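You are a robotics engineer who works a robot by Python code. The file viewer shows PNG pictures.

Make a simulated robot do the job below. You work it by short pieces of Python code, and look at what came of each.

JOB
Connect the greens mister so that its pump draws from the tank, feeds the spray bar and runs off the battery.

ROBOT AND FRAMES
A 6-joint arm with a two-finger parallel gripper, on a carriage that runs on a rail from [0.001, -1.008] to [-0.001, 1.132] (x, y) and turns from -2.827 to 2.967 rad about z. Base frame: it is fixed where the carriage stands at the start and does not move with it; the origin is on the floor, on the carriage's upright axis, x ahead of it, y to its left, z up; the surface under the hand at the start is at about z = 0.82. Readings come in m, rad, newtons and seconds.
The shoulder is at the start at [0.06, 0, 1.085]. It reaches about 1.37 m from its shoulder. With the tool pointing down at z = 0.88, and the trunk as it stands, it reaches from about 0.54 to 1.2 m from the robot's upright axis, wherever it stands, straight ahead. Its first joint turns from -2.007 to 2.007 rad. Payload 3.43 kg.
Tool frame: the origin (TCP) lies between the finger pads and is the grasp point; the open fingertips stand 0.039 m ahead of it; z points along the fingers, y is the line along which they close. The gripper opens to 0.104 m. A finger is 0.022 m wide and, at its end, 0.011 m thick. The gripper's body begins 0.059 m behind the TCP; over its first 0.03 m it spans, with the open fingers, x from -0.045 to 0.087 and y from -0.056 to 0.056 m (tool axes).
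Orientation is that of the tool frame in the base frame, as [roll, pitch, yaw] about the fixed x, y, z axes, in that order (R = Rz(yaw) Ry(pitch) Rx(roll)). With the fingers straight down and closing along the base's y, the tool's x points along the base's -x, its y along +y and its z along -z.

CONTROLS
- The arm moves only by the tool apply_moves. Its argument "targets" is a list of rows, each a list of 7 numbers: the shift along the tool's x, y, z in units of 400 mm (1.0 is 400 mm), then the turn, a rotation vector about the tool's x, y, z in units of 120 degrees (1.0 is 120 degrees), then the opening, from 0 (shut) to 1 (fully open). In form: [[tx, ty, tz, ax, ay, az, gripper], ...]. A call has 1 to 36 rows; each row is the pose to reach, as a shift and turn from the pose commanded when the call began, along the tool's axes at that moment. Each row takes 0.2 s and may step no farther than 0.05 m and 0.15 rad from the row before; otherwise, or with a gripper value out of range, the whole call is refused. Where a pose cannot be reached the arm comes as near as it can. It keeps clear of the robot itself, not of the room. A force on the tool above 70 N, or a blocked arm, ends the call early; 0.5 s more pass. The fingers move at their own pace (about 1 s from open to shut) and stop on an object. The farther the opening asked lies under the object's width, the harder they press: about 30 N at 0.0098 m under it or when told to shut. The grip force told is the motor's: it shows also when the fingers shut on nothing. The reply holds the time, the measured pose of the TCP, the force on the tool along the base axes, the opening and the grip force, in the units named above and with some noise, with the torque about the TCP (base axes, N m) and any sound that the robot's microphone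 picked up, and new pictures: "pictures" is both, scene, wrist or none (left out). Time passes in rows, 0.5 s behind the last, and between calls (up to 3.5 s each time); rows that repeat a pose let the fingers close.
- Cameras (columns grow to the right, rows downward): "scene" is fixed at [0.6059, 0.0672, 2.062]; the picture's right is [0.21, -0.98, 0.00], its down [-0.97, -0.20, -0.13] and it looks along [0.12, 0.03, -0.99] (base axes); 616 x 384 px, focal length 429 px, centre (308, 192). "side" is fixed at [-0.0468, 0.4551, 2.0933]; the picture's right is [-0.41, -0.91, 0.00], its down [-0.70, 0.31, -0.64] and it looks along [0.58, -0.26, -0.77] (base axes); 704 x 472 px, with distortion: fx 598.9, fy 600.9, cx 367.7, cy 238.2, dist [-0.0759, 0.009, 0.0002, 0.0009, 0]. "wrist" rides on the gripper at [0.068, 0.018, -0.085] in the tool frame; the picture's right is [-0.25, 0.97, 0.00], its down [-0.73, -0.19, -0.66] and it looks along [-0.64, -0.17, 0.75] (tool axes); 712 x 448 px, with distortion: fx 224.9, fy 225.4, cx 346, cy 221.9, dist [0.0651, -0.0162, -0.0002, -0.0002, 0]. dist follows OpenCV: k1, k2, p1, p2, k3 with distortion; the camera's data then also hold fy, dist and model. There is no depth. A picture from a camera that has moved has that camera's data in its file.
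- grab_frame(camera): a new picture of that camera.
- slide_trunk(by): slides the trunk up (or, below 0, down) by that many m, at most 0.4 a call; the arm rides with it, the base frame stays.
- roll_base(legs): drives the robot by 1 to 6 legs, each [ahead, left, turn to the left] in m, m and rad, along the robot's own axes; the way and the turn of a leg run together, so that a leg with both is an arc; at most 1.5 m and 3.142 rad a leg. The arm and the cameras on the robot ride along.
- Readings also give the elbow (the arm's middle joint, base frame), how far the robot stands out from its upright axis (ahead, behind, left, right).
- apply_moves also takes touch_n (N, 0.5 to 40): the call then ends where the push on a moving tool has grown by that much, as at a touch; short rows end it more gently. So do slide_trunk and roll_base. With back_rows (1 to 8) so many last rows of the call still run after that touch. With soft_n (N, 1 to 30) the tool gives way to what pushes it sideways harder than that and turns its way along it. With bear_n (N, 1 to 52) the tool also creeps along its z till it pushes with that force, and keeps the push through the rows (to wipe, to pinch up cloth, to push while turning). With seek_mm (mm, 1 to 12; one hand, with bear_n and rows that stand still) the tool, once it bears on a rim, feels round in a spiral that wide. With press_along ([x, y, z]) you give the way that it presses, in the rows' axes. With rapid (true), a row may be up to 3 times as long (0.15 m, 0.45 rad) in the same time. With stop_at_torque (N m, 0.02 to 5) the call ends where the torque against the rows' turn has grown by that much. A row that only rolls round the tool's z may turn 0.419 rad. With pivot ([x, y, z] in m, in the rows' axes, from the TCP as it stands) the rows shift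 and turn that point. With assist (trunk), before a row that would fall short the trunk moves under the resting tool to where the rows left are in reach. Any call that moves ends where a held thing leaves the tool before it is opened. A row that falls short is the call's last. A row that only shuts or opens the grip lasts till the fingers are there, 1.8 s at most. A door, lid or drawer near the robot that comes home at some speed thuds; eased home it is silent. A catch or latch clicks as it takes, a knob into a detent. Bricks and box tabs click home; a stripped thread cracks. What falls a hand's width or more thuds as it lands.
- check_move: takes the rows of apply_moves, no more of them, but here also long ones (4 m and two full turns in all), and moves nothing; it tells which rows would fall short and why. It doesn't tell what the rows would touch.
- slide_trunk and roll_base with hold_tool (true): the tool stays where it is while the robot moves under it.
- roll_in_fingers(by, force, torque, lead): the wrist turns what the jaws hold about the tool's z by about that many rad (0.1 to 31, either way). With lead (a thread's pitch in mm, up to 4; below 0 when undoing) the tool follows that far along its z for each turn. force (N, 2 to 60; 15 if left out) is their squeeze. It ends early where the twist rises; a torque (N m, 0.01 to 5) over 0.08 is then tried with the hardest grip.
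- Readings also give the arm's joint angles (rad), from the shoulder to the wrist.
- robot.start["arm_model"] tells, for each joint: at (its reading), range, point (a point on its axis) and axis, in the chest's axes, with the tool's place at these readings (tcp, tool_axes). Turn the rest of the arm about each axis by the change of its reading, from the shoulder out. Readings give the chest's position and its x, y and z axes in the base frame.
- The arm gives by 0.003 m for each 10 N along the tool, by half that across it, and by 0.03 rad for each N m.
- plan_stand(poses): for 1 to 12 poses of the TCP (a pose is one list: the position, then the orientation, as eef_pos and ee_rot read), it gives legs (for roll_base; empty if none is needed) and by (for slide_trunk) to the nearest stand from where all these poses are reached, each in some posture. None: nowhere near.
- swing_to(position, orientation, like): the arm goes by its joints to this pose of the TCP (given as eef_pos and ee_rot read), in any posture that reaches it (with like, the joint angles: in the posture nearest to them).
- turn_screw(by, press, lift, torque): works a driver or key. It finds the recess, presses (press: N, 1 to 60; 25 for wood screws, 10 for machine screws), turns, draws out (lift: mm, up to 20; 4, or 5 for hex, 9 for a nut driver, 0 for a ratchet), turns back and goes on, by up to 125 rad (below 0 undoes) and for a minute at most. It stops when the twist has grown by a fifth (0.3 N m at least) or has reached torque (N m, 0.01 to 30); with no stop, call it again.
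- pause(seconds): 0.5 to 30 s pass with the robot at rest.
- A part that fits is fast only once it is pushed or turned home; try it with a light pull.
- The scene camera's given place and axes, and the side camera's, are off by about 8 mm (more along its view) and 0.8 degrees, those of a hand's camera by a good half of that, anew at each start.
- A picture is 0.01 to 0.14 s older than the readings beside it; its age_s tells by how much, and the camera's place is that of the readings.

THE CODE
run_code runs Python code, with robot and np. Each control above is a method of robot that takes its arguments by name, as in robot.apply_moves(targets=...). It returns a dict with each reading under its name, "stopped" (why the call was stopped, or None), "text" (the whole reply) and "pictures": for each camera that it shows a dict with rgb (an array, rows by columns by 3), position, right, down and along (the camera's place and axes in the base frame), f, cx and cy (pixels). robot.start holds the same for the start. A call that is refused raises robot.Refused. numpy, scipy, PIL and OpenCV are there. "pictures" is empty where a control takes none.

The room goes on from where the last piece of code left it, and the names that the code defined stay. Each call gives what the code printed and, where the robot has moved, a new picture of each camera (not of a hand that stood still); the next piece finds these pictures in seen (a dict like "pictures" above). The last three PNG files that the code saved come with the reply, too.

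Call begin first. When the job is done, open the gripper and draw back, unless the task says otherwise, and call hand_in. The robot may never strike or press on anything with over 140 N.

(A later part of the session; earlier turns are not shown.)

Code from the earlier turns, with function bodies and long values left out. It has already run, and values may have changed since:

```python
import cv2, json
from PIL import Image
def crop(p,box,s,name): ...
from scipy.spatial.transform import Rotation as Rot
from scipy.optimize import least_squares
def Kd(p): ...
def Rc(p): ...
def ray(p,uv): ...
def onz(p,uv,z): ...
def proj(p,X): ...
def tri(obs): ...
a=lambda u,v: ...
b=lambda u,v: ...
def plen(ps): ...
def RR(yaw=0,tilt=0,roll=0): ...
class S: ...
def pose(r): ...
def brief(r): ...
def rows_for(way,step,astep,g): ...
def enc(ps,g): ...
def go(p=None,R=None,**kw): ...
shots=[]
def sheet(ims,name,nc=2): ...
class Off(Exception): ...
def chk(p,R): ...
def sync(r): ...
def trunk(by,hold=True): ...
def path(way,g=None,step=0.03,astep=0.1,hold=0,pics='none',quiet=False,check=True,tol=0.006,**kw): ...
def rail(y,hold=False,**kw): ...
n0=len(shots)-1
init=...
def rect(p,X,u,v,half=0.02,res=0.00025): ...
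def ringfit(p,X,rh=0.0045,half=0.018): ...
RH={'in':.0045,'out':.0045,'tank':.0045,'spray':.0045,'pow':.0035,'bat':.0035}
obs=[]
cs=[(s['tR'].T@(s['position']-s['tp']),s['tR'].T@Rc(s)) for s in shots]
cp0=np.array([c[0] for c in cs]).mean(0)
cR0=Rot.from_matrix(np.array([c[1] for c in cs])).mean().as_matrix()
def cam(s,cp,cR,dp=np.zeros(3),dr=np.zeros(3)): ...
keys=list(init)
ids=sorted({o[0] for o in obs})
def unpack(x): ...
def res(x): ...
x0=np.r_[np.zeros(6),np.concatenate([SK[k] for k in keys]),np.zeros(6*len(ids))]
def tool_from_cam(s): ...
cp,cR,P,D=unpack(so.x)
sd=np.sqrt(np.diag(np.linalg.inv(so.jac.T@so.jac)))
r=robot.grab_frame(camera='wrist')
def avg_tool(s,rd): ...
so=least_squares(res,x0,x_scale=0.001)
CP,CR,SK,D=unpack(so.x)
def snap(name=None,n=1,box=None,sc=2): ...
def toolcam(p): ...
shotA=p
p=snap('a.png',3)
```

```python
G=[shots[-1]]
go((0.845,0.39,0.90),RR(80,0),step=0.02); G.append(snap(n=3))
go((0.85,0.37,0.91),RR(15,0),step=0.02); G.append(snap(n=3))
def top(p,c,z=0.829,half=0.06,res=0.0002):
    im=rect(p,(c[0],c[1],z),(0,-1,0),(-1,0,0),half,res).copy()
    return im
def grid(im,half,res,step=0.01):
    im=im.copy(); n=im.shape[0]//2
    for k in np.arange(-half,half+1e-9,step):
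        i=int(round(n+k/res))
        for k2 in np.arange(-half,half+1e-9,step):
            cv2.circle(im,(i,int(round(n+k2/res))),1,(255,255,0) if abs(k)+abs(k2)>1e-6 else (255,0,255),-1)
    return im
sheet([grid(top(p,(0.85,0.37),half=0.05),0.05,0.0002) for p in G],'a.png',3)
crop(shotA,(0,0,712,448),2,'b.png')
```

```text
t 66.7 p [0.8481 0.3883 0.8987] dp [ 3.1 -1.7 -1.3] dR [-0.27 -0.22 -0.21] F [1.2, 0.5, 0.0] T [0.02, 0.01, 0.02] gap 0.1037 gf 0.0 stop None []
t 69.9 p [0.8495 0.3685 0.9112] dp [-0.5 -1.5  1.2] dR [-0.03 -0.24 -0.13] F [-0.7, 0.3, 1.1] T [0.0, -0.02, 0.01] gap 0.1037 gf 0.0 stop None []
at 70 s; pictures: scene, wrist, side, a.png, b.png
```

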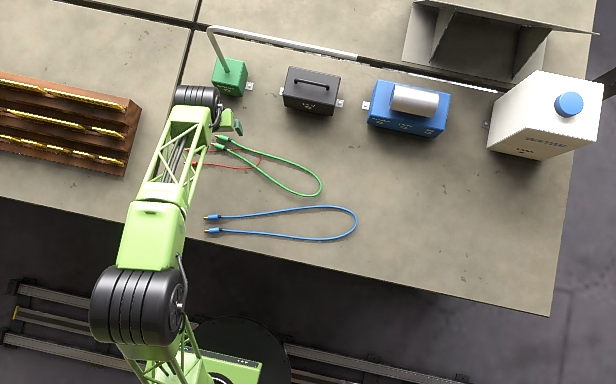

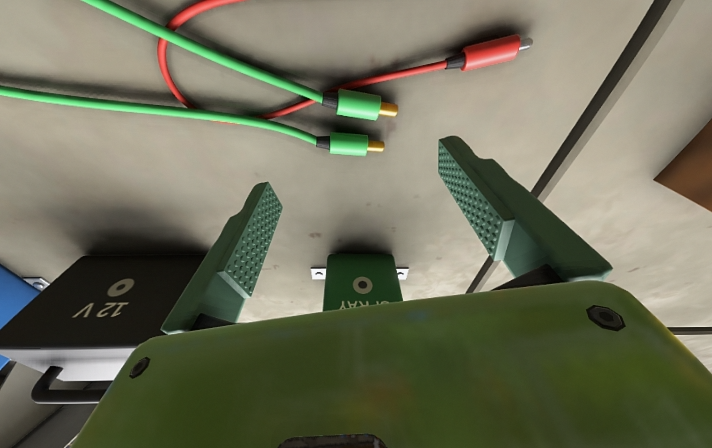

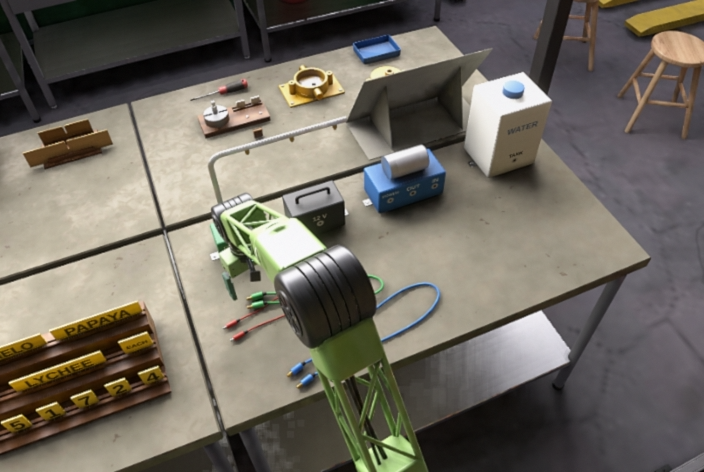

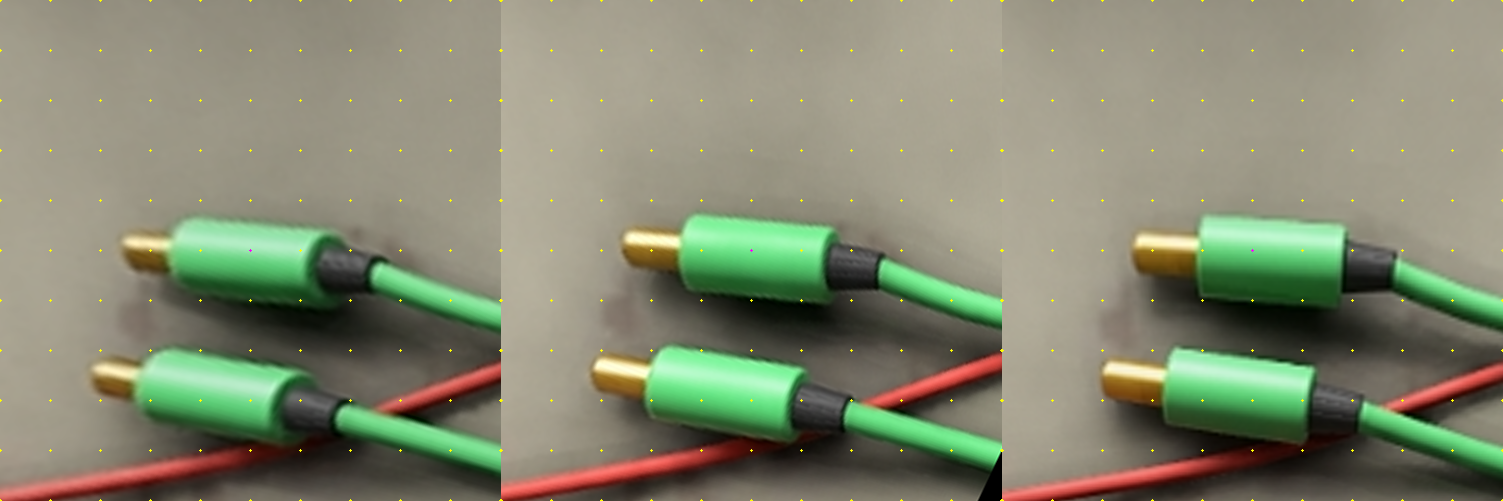

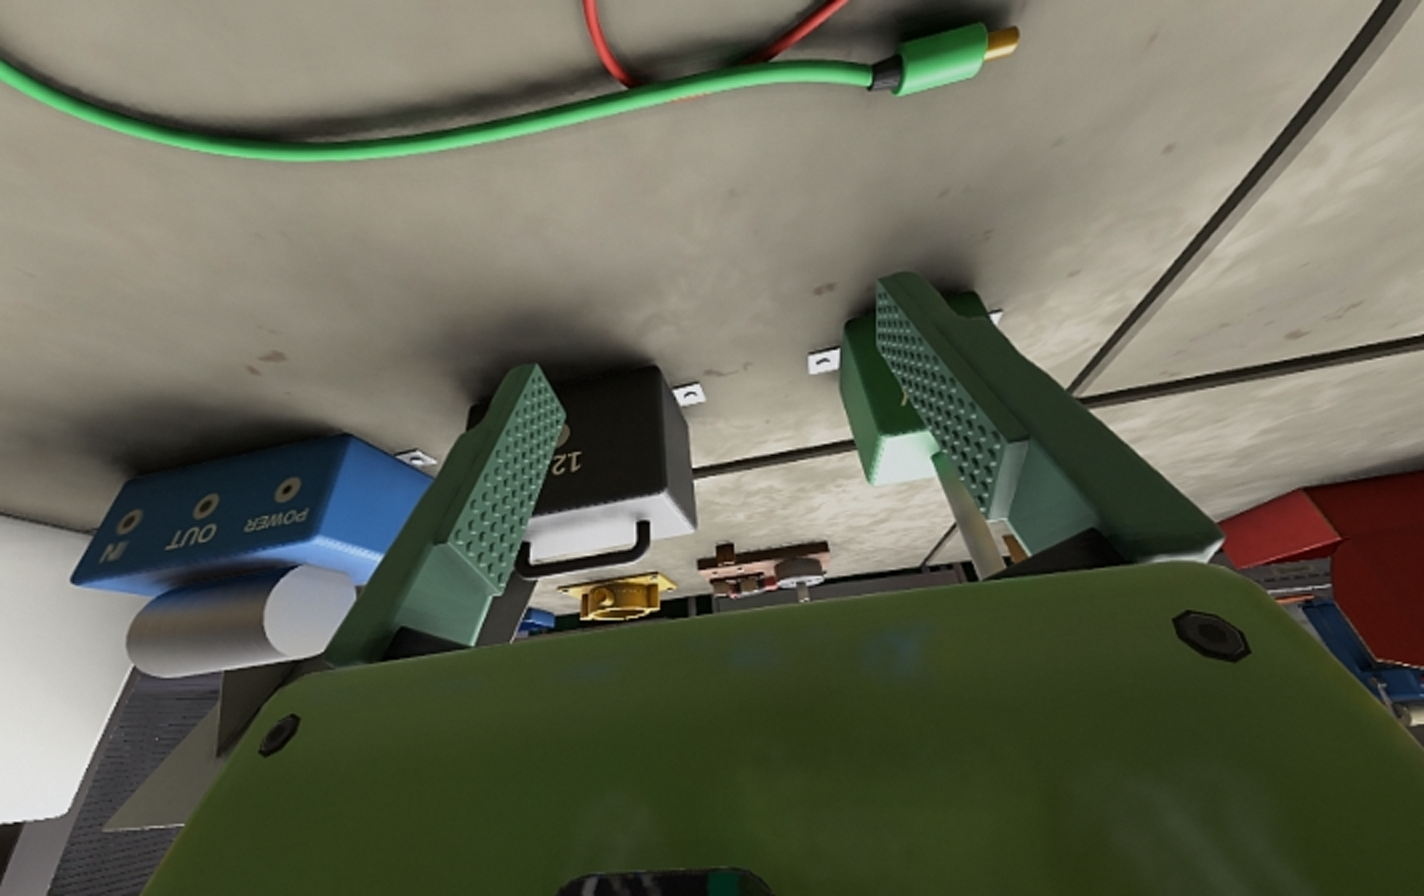

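```python
tc=toolcam(shots[-1])
def ony(p,uv,y):
    o,v=ray(p,uv); return o+v*(y-o[1])/v[1]
f2=lambda u,v:((u+.5)/2-.5,(v+.5)/2-.5)
for uv in [(537,365),(566,413),(503,592),(447,545)]: print('L',ony(tc,f2(*uv),-0.052))
for uv in [(878,279),(877,338),(987,519),(1008,441)]: print('R',ony(tc,f2(*uv),0.052))
Y,uv,sc=ringfit(G[2],np.array([0.9796,0.378,0.866])); print('spray',Y,sc); SK['spray']=Y
go((0.87,0.30,0.93),RR(60,15),step=0.02)
go((0.895,0.235,0.90),RR(85,25),step=0.02,g=0.3)
go((0.895,0.235,0.872),step=0.015)
p=snap('a.png',2)
```

```text
L [ 0.0109 -0.052   0.0347]
L [-0.0092 -0.052   0.0357]
L [-0.0095 -0.052  -0.0318]
L [ 0.0108 -0.052  -0.0332]
R [0.0092 0.052  0.0393]
R [-0.0096  0.052   0.0394]
R [-0.0122  0.052  -0.0301]
R [ 0.009   0.052  -0.0305]
spray [0.9796 0.3817 0.8666] 0.9896689
t 72.7 p [0.8701 0.297  0.9299] dp [ 0.1 -3.  -0.1] dR [-0.01 -0.03  0.19] F [-0.8, 0.2, 0.3] T [0.0, 0.01, 0.01] gap 0.1037 gf 0.1 stop None []
t 74.1 p [0.896  0.2338 0.8996] dp [ 1.  -1.2 -0.4] dR [0.27 0.01 0.02] F [-0.1, -0.6, 0.3] T [-0.01, 0.01, -0.01] gap 0.0314 gf 0.1 stop None []
t 74.8 p [0.8956 0.2339 0.8706] dp [ 0.6 -1.1 -1.4] dR [ 0.34  0.16 -0.14] F [-0.1, 0.0, -0.2] T [0.01, -0.02, 0.03] gap 0.0314 gf 0.1 stop None []
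at 75 s; pictures: scene, wrist, side, a.png
```

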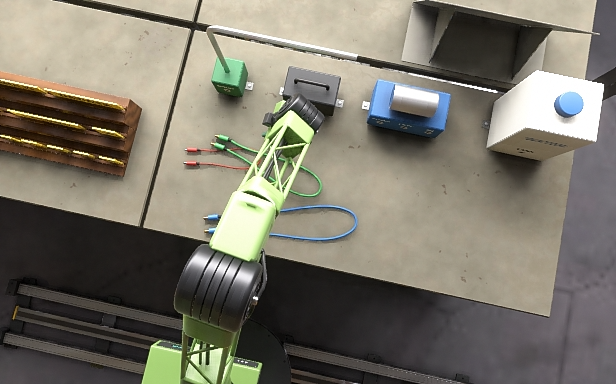

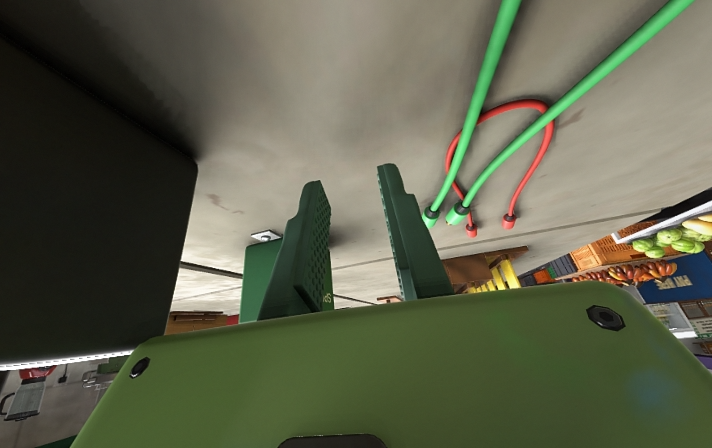

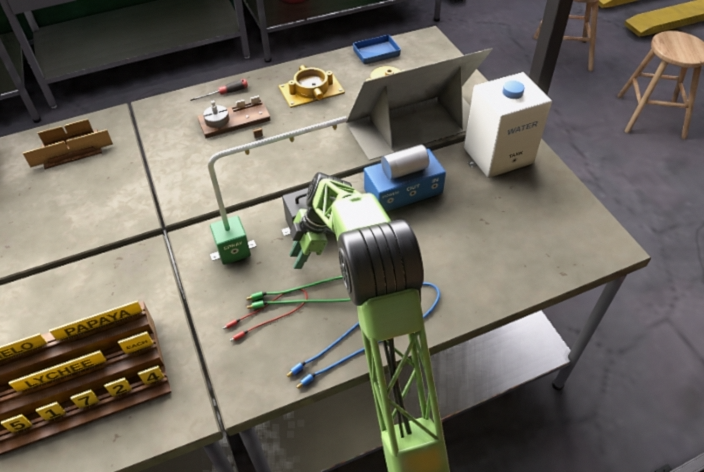

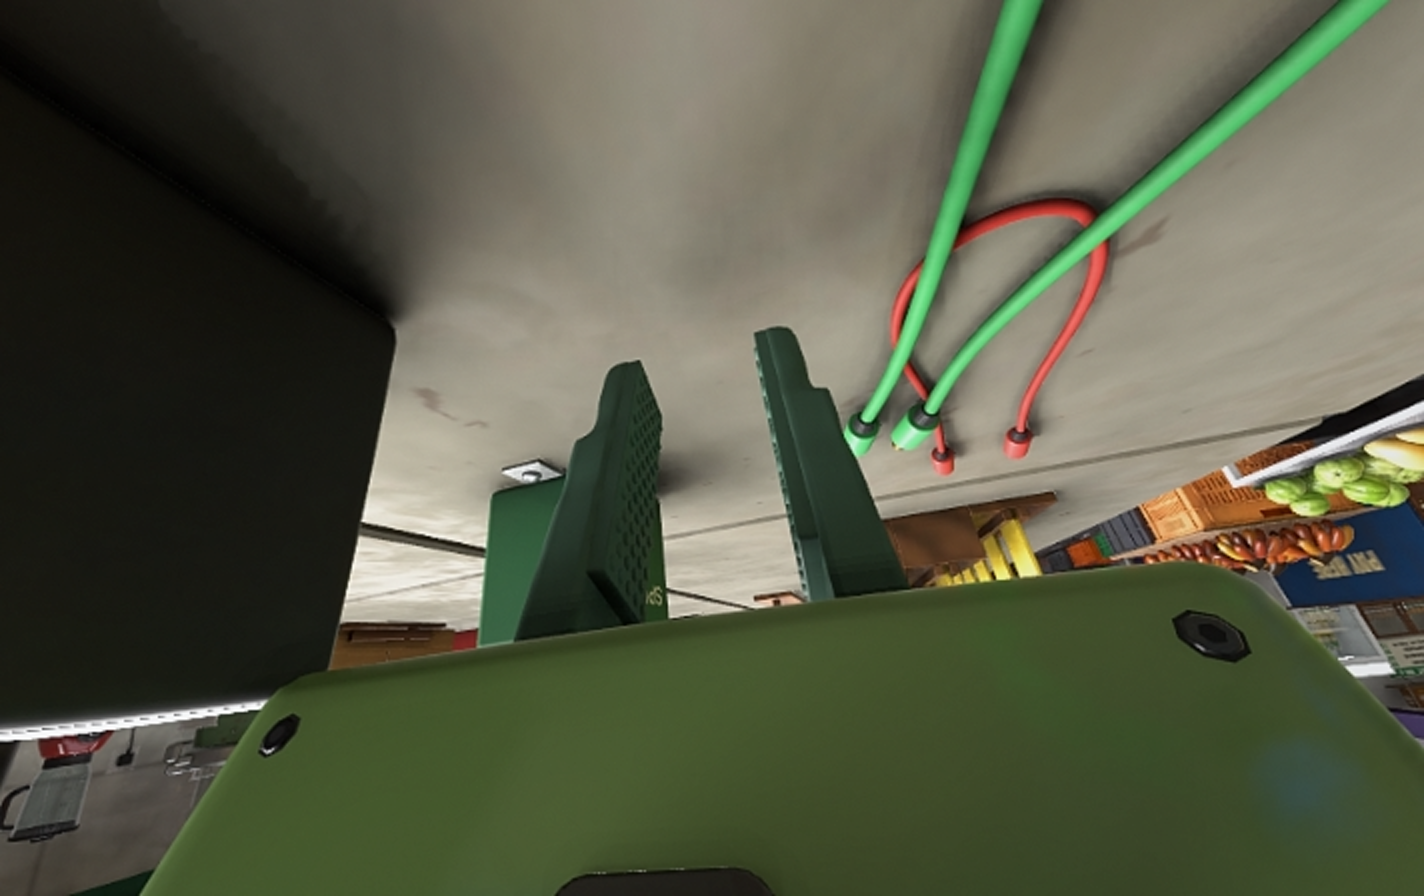

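```python
go((0.89,0.30,0.872),step=0.015)
r=go((0.89,0.30,0.852),step=0.0015,touch_n=3); print(r['text'])
p=snap('a.png',2); brief(S.r); print(p['tp'])
go(S.p+[0,0,0.002],step=0.002); p=snap(); brief(S.r);print(p['tp'])
go(S.p+[0,0,0.025],step=0.01)
```

```text
t 76.7 p [0.892  0.2969 0.8721] dp [ 2.  -3.1  0.1] dR [ 0.22  0.12 -0.11] F [-0.4, -0.8, 0.0] T [0.02, -0.01, -0.02] gap 0.0314 gf 0.0 stop None []
t 79.8 p [0.8896 0.298  0.8504] dp [-0.4 -2.  -1.6] dR [ 0.22  0.12 -0.11] F [0.1, -1.1, -0.2] T [-0.01, 0.01, -0.05] gap 0.0314 gf 0.0 stop None []
clock: 79.8
eef_pos: [0.8896, 0.298, 0.8504]
ee_rot: [3.139, 0.44, -1.661]
force: [0.1, -1.1, -0.2]
torque: [-0.01, 0.01, -0.05]
finger_gap: 0.0314
gripper_force: 0.0
joint angles: [0.054, 0.621, 0.0, 1.639, 0.553, 0.944, -1.878]
elbow: [0.4991, 0.226, 1.3017]
joints allow a turn about the tool's z of: [4.887, -1.047]
trunk travel left (down, up): [-0.384, 0.606]
robot x, y, heading: [-0.0009, 0.2537, 0.006]
stands out: [0.952, 0.247, 1.111, 1.489]
chest position: [-0.0007, 0.2511, 0.7693]
chest axes: [[1.0, 0.0009, 0.0], [-0.0009, 1.0, 0.0], [0.0, 0.0, 1.0]]
stops so far: 1, the hardest at 74 N
t 80.3 p [0.8895 0.2981 0.8506] dp [-0.5 -1.9 -1.4] dR [ 0.33  0.   -0.1 ] F [0.8, -0.6, 0.0] T [0.0, -0.01, 0.01] gap 0.0314 gf 0.0 stop None []
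[0.8897 0.2982 0.8512]
t 81.0 p [0.8913 0.2983 0.8526] dp [ 1.3 -1.7 -1.4] dR [ 0.21  0.01 -0.27] F [0.5, -0.2, 0.0] T [-0.01, -0.02, 0.03] gap 0.0314 gf 0.2 stop None []
t 81.5 p [0.8912 0.2983 0.8528] dp [ 1.2 -1.7 -1.2] dR [ 0.27  0.01 -0.04] F [-0.1, 0.4, 0.3] T [-0.02, -0.01, -0.01] gap 0.0314 gf 0.1 stop None []
[0.8907 0.2987 0.8537]
t 82.5 p [0.8895 0.2972 0.8786] dp [-0.5 -2.8 -0.4] dR [ 0.15  0.02 -0.15] F [0.4, 0.1, -0.4] T [-0.03, -0.01, 0.03] gap 0.0314 gf 0.0 stop None []
at 82 s; pictures: scene, wrist, side, a.png
```

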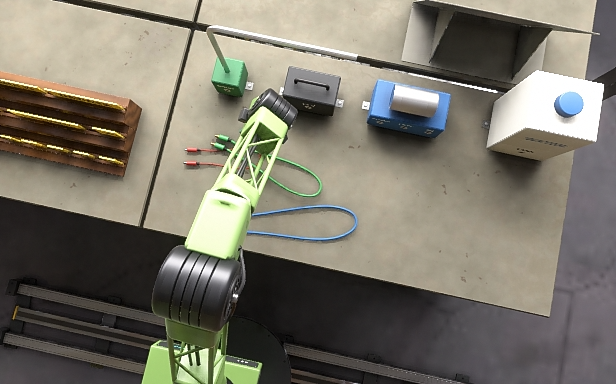

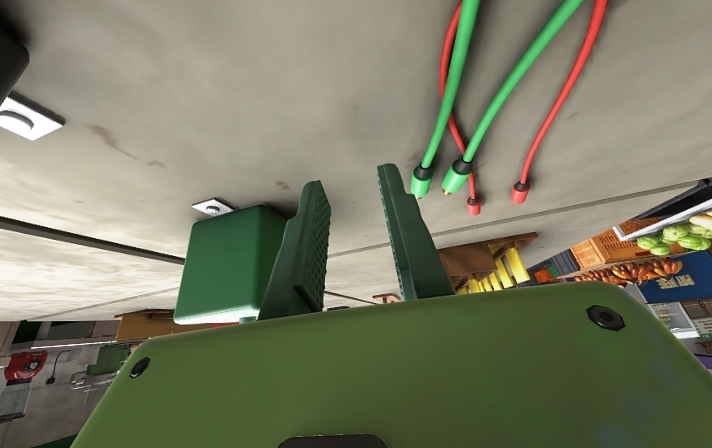

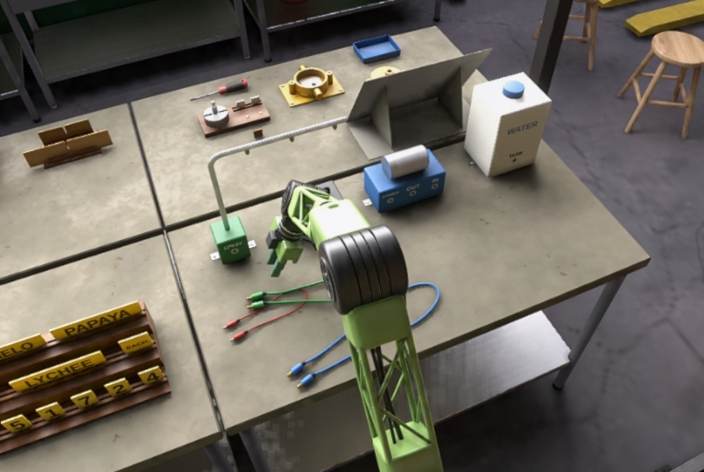

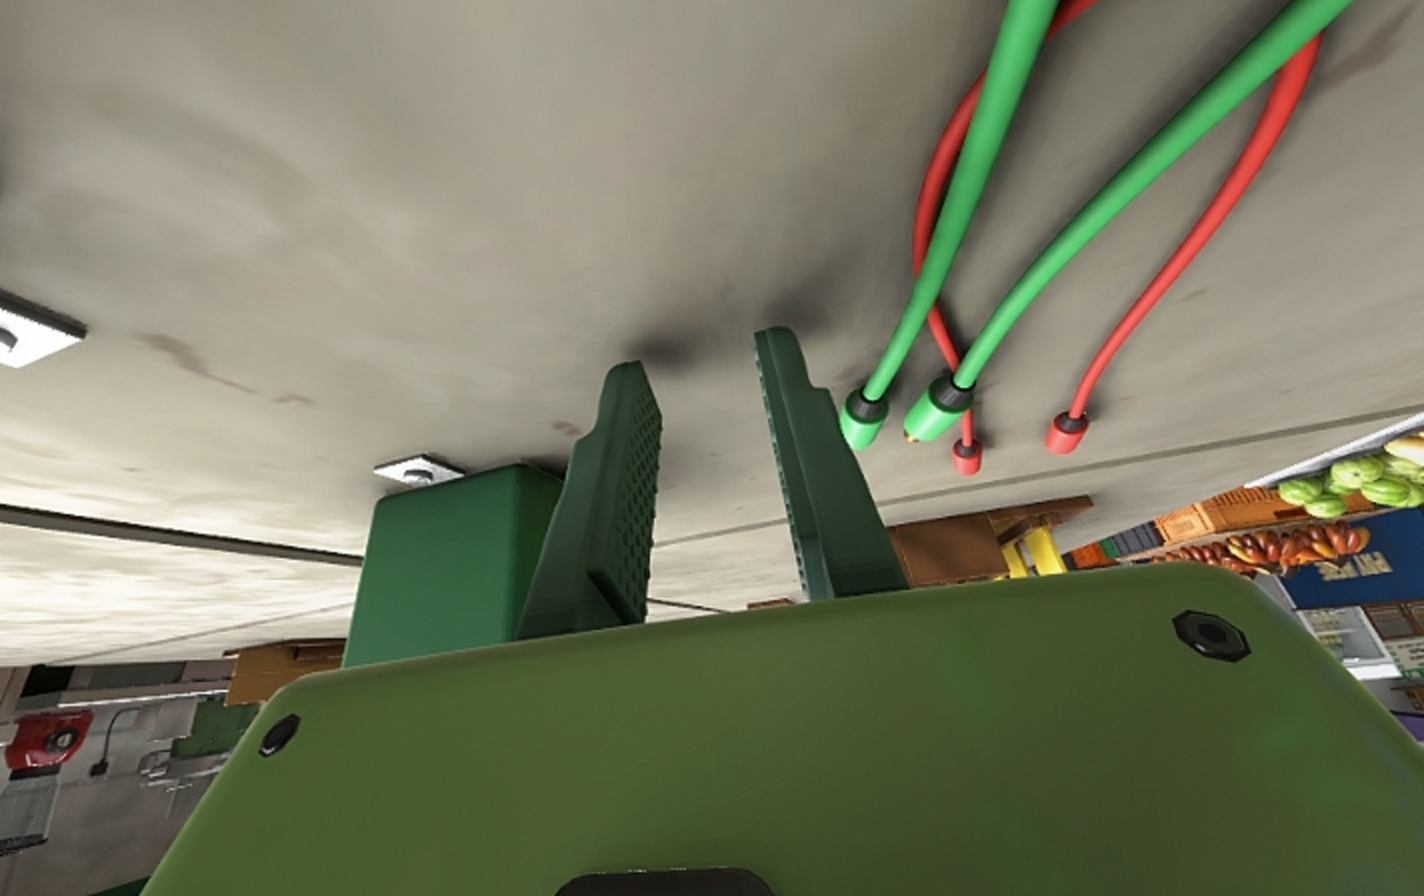

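```python
def onx(p,uv,x):
    o,v=ray(p,uv); return o+v*(x-o[0])/v[0]
for uv in [(640,361),(661,414)]: print('L',ony(tc,f2(*uv),-0.0157),onx(tc,f2(*uv),0.010),onx(tc,f2(*uv),-0.010))
print('R',onx(tc,f2(755,333),0.010))
for uv in [(537,365),(878,279)]: print('open',onx(tc,f2(*uv),0.010))
go((0.89,0.30,0.853),step=0.01)
r=go((0.89,0.30,0.835),step=0.001,touch_n=3); print(r['text'])
p=snap('a.png',2); brief(S.r); print(p['tp'])
go(S.p+[0,0,0.002],step=0.002); p=snap(); brief(S.r);print(p['tp'])
go(S.p+[0,0,0.03],step=0.01)
```

```text
L [ 0.0133 -0.0157  0.0178] [ 0.01   -0.0174  0.024 ] [-0.01   -0.0278  0.0611]
L [-0.0055 -0.0157  0.0182] [ 0.01   -0.0097 -0.0035] [-0.01   -0.0175  0.0246]
R [0.01   0.0157 0.0243]
open [ 0.01   -0.053   0.0365]
open [0.01   0.0515 0.0376]
t 83.3 p [0.8913 0.2983 0.8532] dp [ 1.3 -1.7  0.2] dR [ 0.15  0.02 -0.15] F [0.4, 0.2, 0.7] T [0.01, 0.03, 0.02] gap 0.0314 gf 0.1 stop None []
STOPPED: stopped in row 7: the force on the tool changed by as much as was asked; the commanded pose now lies on the row's line, as far along as the tool got
t 85.1 p [0.8914 0.2982 0.8476] dp [0. 0. 0.] dR [0. 0. 0.] F [0.5, 0.2, 1.6] T [0.04, -0.04, 0.02] gap 0.0314 gf 0.0 stop stopped in row 7: the force on the tool changed by as much as was asked; the commanded pose now lies on the row's line, as far along as the tool got []
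clock: 85.1
eef_pos: [0.8914, 0.2982, 0.8476]
ee_rot: [-3.141, 0.438, -1.66]
force: [0.5, 0.2, 1.6]
torque: [0.04, -0.04, 0.02]
finger_gap: 0.0314
gripper_force: 0.0
joint angles: [0.054, 0.625, 0.0, 1.641, 0.557, 0.939, -1.883]
elbow: [0.501, 0.2285, 1.3048]
joints allow a turn about the tool's z of: [4.887, -1.047]
trunk travel left (down, up): [-0.384, 0.606]
robot x, y, heading: [-0.0009, 0.2537, 0.008]
stands out: [0.953, 0.247, 1.111, 1.489]
chest position: [-0.0008, 0.2511, 0.7693]
chest axes: [[1.0, 0.0009, 0.0001], [-0.0009, 1.0, 0.0], [-0.0001, 0.0, 1.0]]
stops so far: 1, the hardest at 74 N
stopped in row 7: the force on the tool changed by as much as was asked; the commanded pose now lies on the row's line, as far along as the tool got
t 85.6 p [0.8914 0.2982 0.8476] dp [0. 0. 0.] dR [0. 0. 0.] F [-0.3, 0.7, 1.7] T [-0.03, -0.02, 0.02] gap 0.0314 gf 0.1 stop None []
[0.8913 0.2982 0.848 ]
t 86.3 p [0.8908 0.2984 0.8503] dp [-0.6  0.2  0.7] dR [0.01 0.11 0.05] F [-0.6, 0.2, 0.4] T [0.02, -0.01, -0.03] gap 0.0314 gf 0.1 stop None []
t 86.8 p [0.8909 0.2984 0.8501] dp [-0.5  0.2  0.5] dR [0.01 0.11 0.05] F [0.2, 0.6, -0.3] T [-0.02, -0.02, 0.04] gap 0.0314 gf 0.1 stop None []
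[0.8906 0.2981 0.8505]
t 88.0 p [0.8919 0.2983 0.8786] dp [ 0.5  0.1 -1. ] dR [ 0.18  0.1  -0.  ] F [0.1, -0.3, -0.5] T [0.01, 0.0, 0.03] gap 0.0314 gf 0.1 stop None []
at 88 s; pictures: scene, wrist, side, a.png
```

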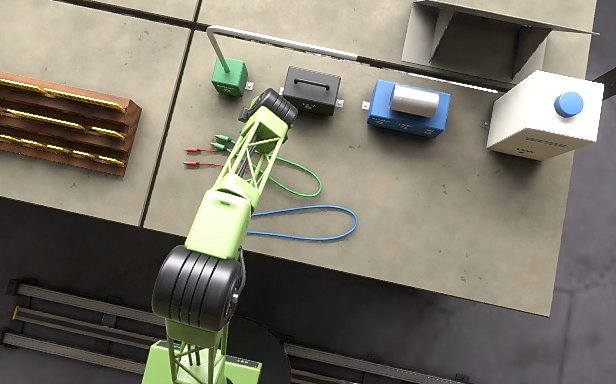

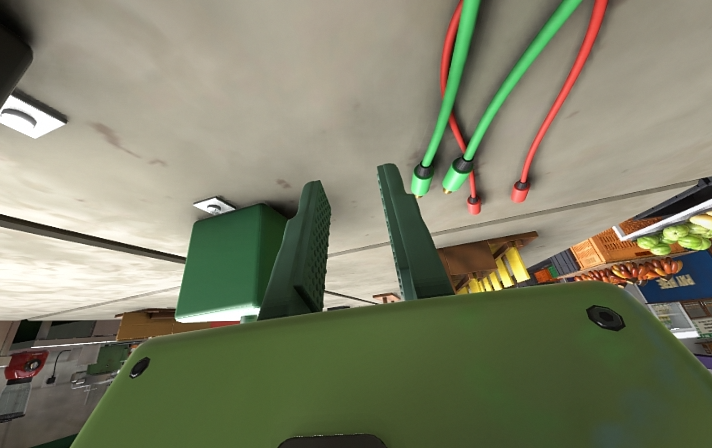

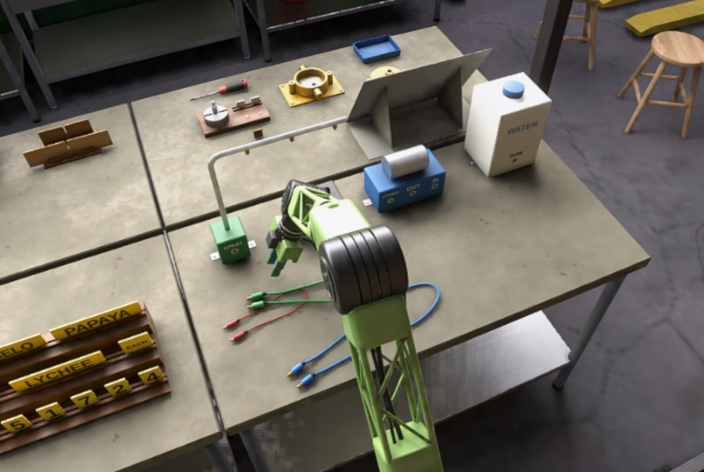

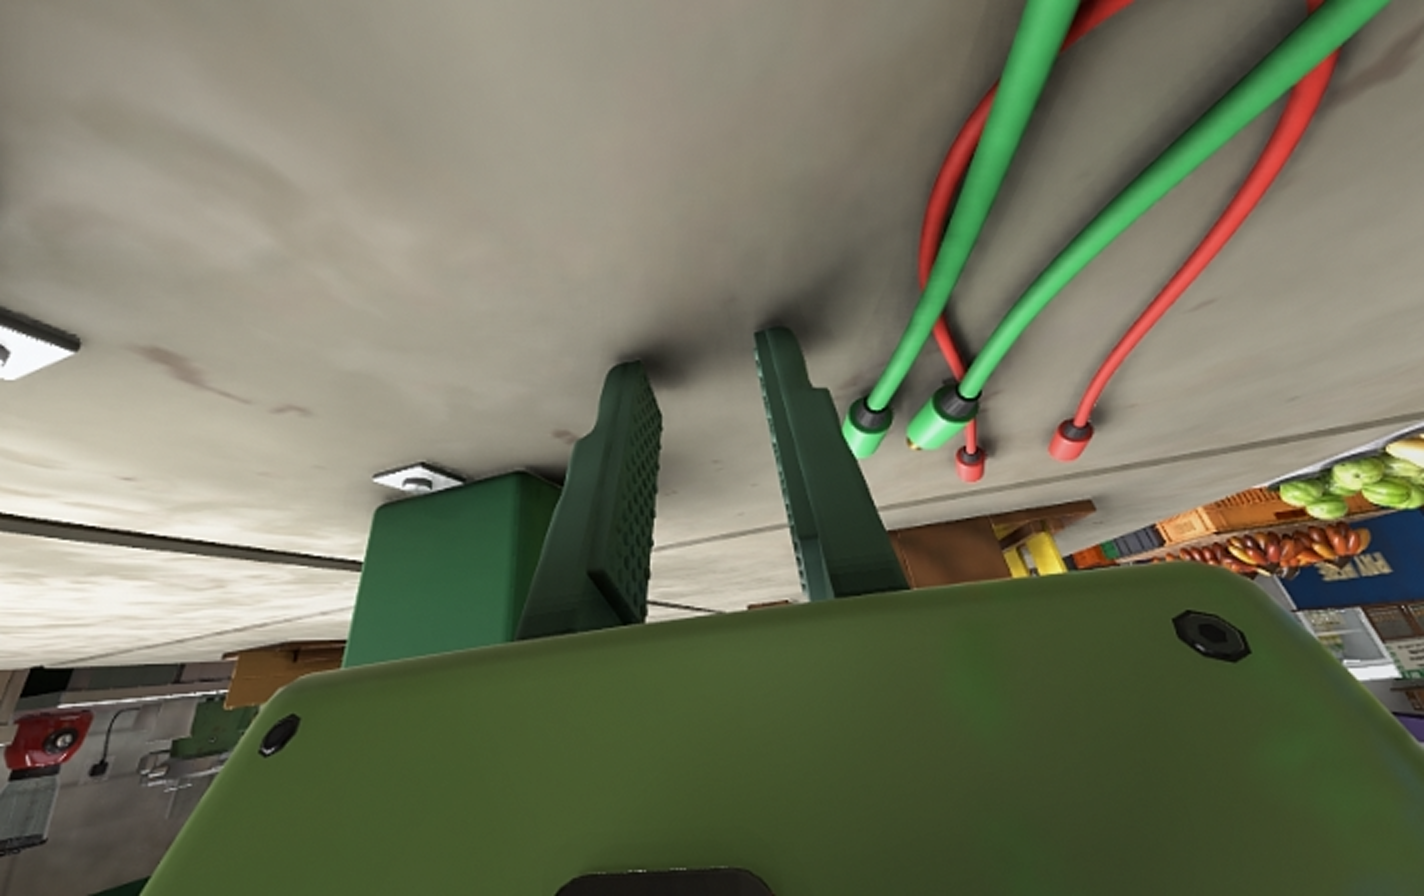

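```python
res0=res
def res2(x): return np.r_[res0(x),(x[1]+0.0030)/0.0002]
so=least_squares(res2,so.x,x_scale=0.001); CP,CR,SK2,D=unpack(so.x); print(so.cost,so.x[:3]*1000,np.degrees(so.x[3:6]),SK2)
SK.update(SK2); tc=toolcam(shots[-1])
print(onx(tc,f2(640,361),0.01),onx(tc,f2(755,333),0.01))
TILT=25
def gpose(F,yaw,ahead=0.0225,side=0,z=0.8473):
    d=np.array([np.cos(np.radians(yaw)),np.sin(np.radians(yaw)),0]); l=np.array([-d[1],d[0],0])
    p=np.array([F[0],F[1],0])-ahead*d+side*l; p[2]=z
    return p,RR(yaw,TILT)
def settle(p,R,n=2,tol=0.0006):
    # close the loop on the mean of the pose readings
    for i in range(n):
        s=snap(); e=np.array(p)-s['tp']; S.p,S.R=s['tp'],s['tR']
        if np.linalg.norm(e)<tol and Rot.from_matrix(R@S.R.T).magnitude()<0.006: break
        go(p,R,step=0.005,quiet=True)
    return e
p_,R_=gpose((0.8498,0.3818),84.5,side=-0.0035)
go(p_+[0,0,0.03],R_,g=0.024/0.104,step=0.015)
print(settle(p_+[0,0,0.022],R_))
s=snap('a.png',3,(220,80,500,300),4); print(s['tp'],p_)
Image.fromarray(grid(top(s,(0.85,0.37),half=0.05),0.05,0.0002)).save('b.png')
```

```text
12.376838898151139 [ 2.2864 -3.0235 -3.3221] [ 0.0337 -0.1529  0.1405] {'in': array([ 0.9797, -0.2081,  0.866 ]), 'out': array([ 0.9798, -0.1383,  0.866 ]), 'pow': array([ 0.9797, -0.0686,  0.8663]), 'bat': array([0.9797, 0.1402, 0.8668]), 'tank': array([ 0.9788, -0.4768,  0.8658])}
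[ 0.01   -0.0168  0.024 ] [0.01   0.0163 0.0243]
t 89.6 p [0.848  0.3566 0.8775] dp [-3.1 -2.5  0.2] dR [0.1  0.02 0.46] F [0.0, 0.5, -0.1] T [-0.02, 0.02, 0.03] gap 0.0241 gf 0.1 stop None []
[-0.0017 -0.0022  0.0011]
[0.8509 0.3584 0.8704] [0.8511 0.3591 0.8473]
at 93 s; pictures: scene, wrist, side, a.png, b.png
```

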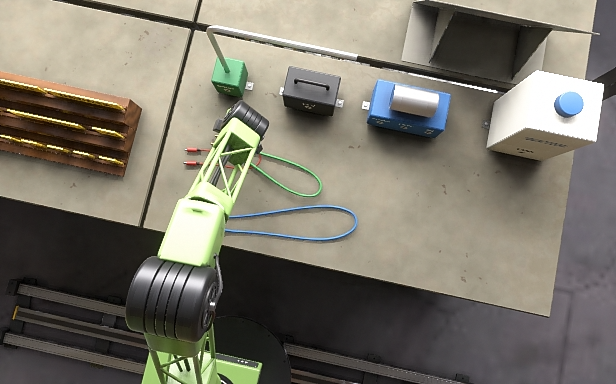

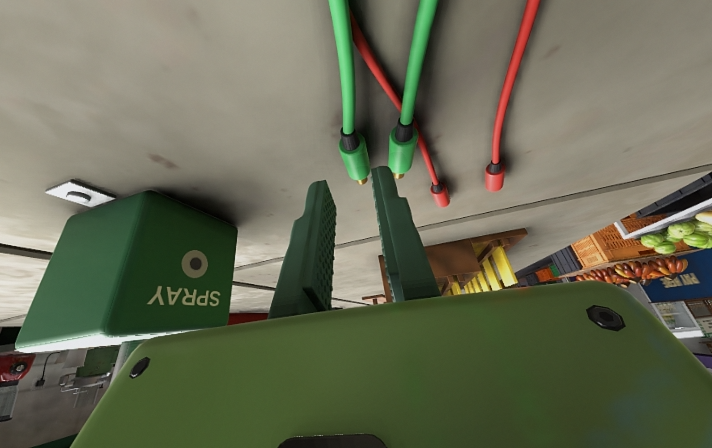

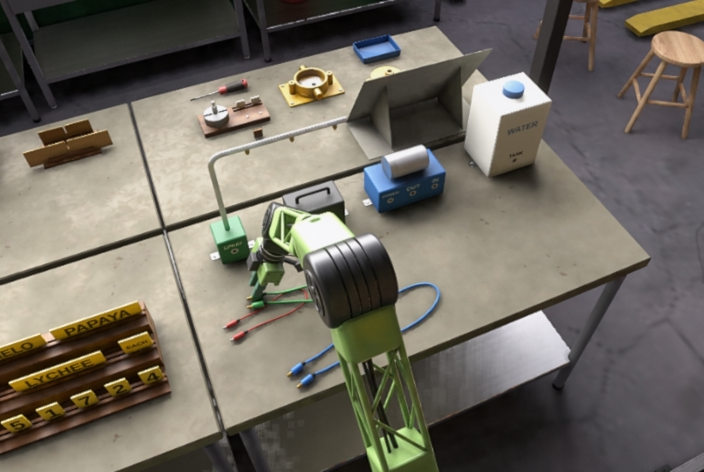

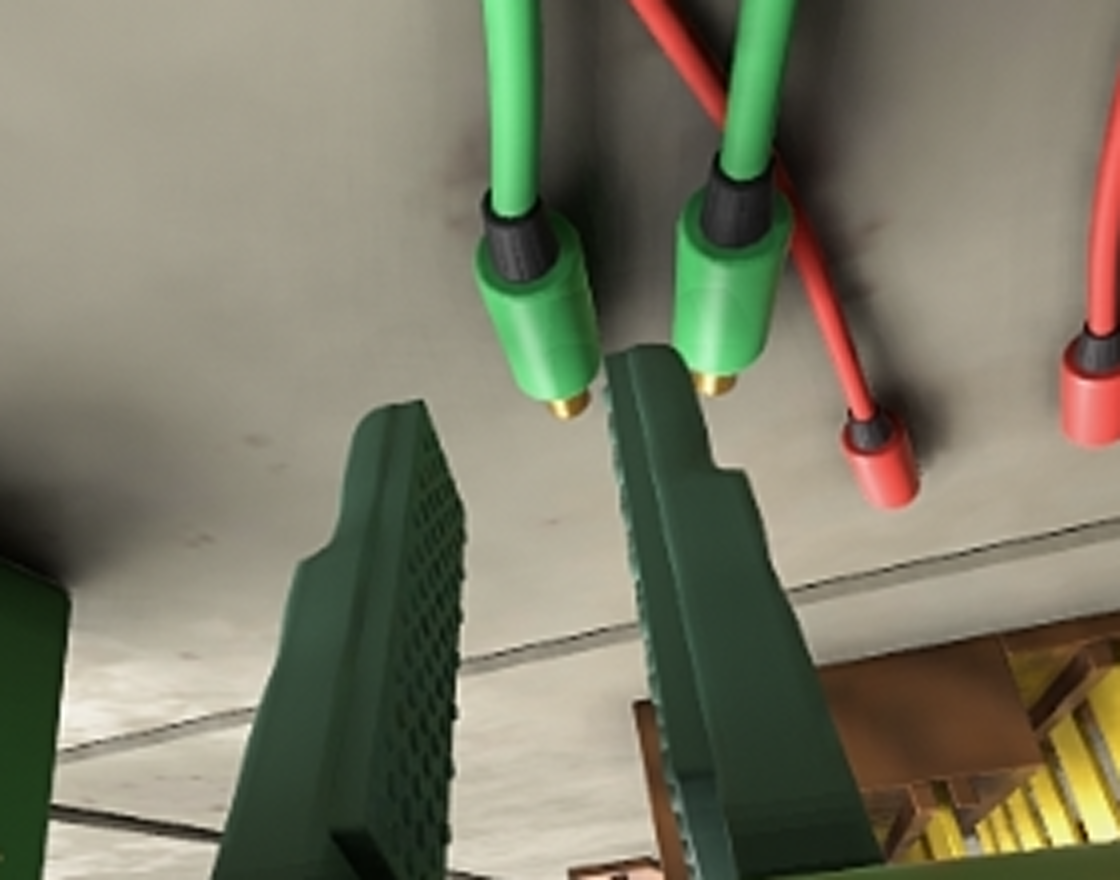

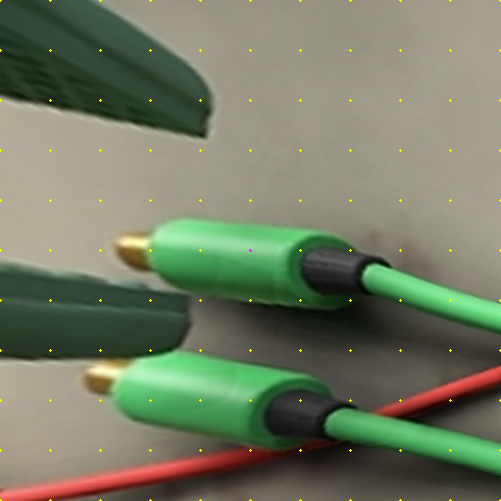

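```python
S.p,S.R=s['tp'],s['tR']
r=go(p_+[-0.0006,0,0],R_,step=0.002,touch_n=3)
s=snap('a.png',3,(220,80,500,300),4); print(s['tp'],p_); brief(S.r)
```

```text
STOPPED: stopped in row 12: the force on the tool changed by as much as was asked; the commanded pose now lies on the row's line, as far along as the tool got
t 96.0 p [0.8512 0.3575 0.8474] dp [0. 0. 0.] dR [0. 0. 0.] F [-0.2, 0.6, 1.0] T [0.01, 0.02, 0.0] gap 0.0241 gf 0.2 stop stopped in row 12: the force on the tool changed by as much as was asked; the commanded pose now lies on the row's line, as far along as the tool got []
[0.8505 0.3581 0.8471] [0.8511 0.3591 0.8473]
t 96.5 p [0.8512 0.3575 0.8474] dp [0. 0. 0.] dR [0. 0. 0.] F [0.4, -1.1, 0.6] T [-0.01, 0.02, 0.01] gap 0.0241 gf 0.0 stop None []
at 97 s; pictures: scene, wrist, side, a.png
```

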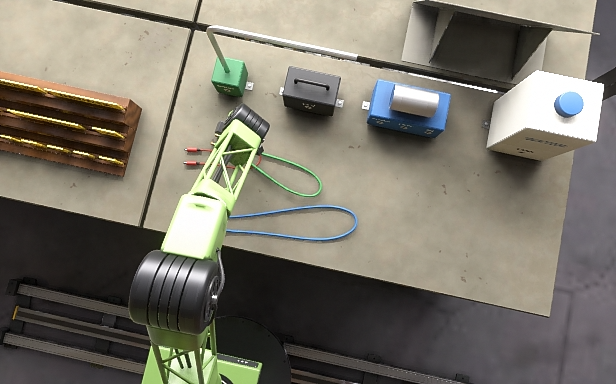

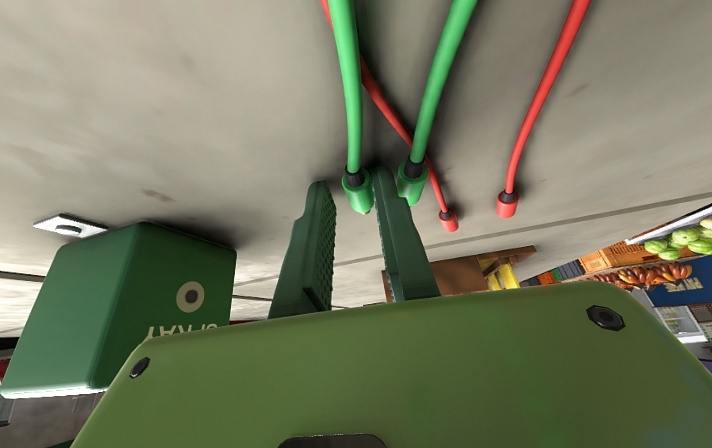

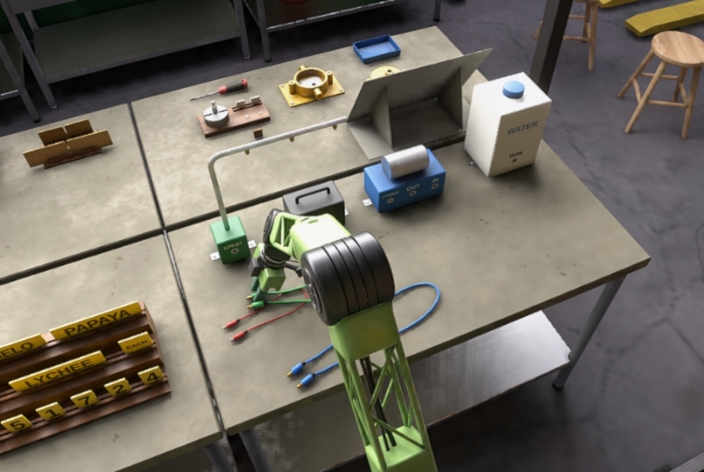

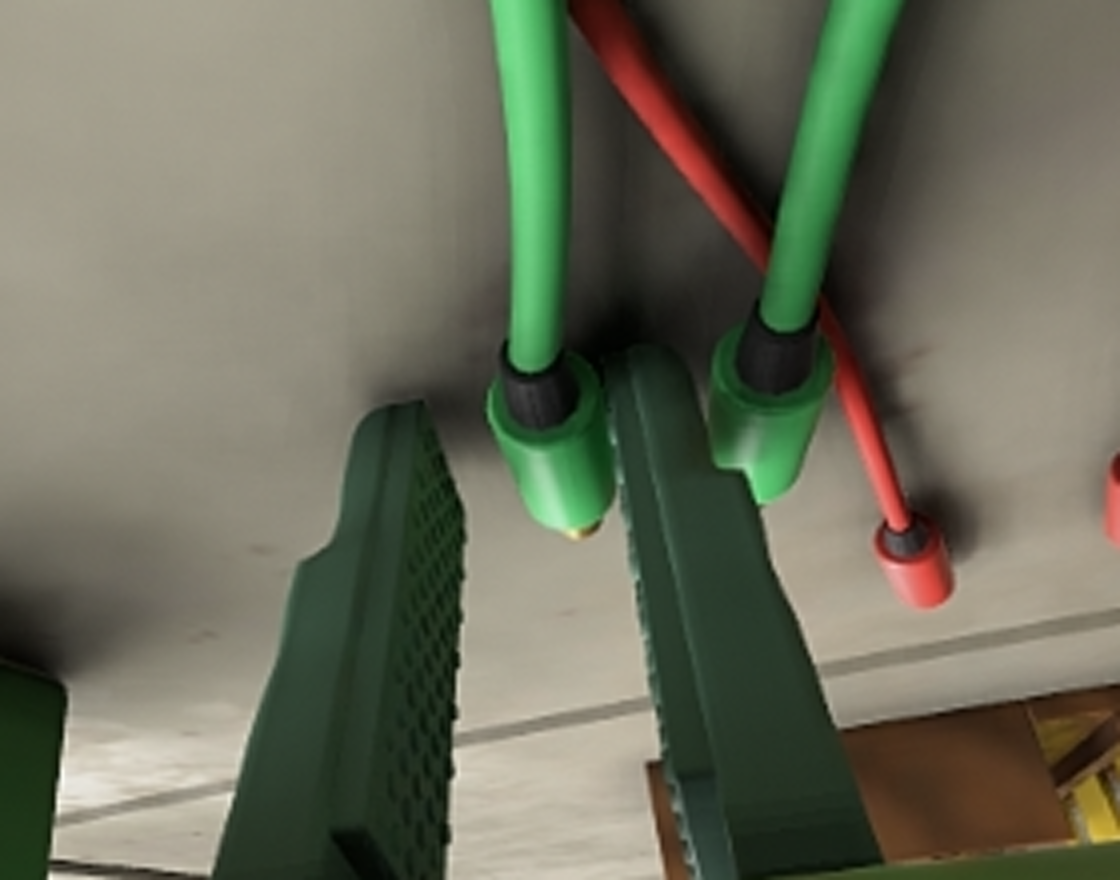

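```python
go(S.p+[-0.001,0.0015,0.0003],step=0.002,quiet=True)
r=go(g=0.0,hold=3)
s=snap('a.png',3,(280,130,440,260),7); print(s['tp']); H0=s
r=go(S.p+[0.004,0,0.04],step=0.008)
s=snap('b.png',3,(280,130,440,260),7)
```

```text
t 98.3 p [0.8505 0.3592 0.8471] dp [ 0.3  0.2 -0.6] dR [0. 0. 0.] F [0.5, 0.5, -0.2] T [-0.04, -0.01, -0.01] gap 0.0147 gf 29.8 stop None []
[0.8504 0.3592 0.8476]
t 100.5 p [0.8546 0.3597 0.8887] dp [0.4 0.7 1. ] dR [0. 0. 0.] F [0.1, -0.3, 0.1] T [-0.03, 0.01, -0.01] gap 0.0147 gf 30.0 stop None []
at 101 s; pictures: scene, wrist, side, a.png, b.png
```

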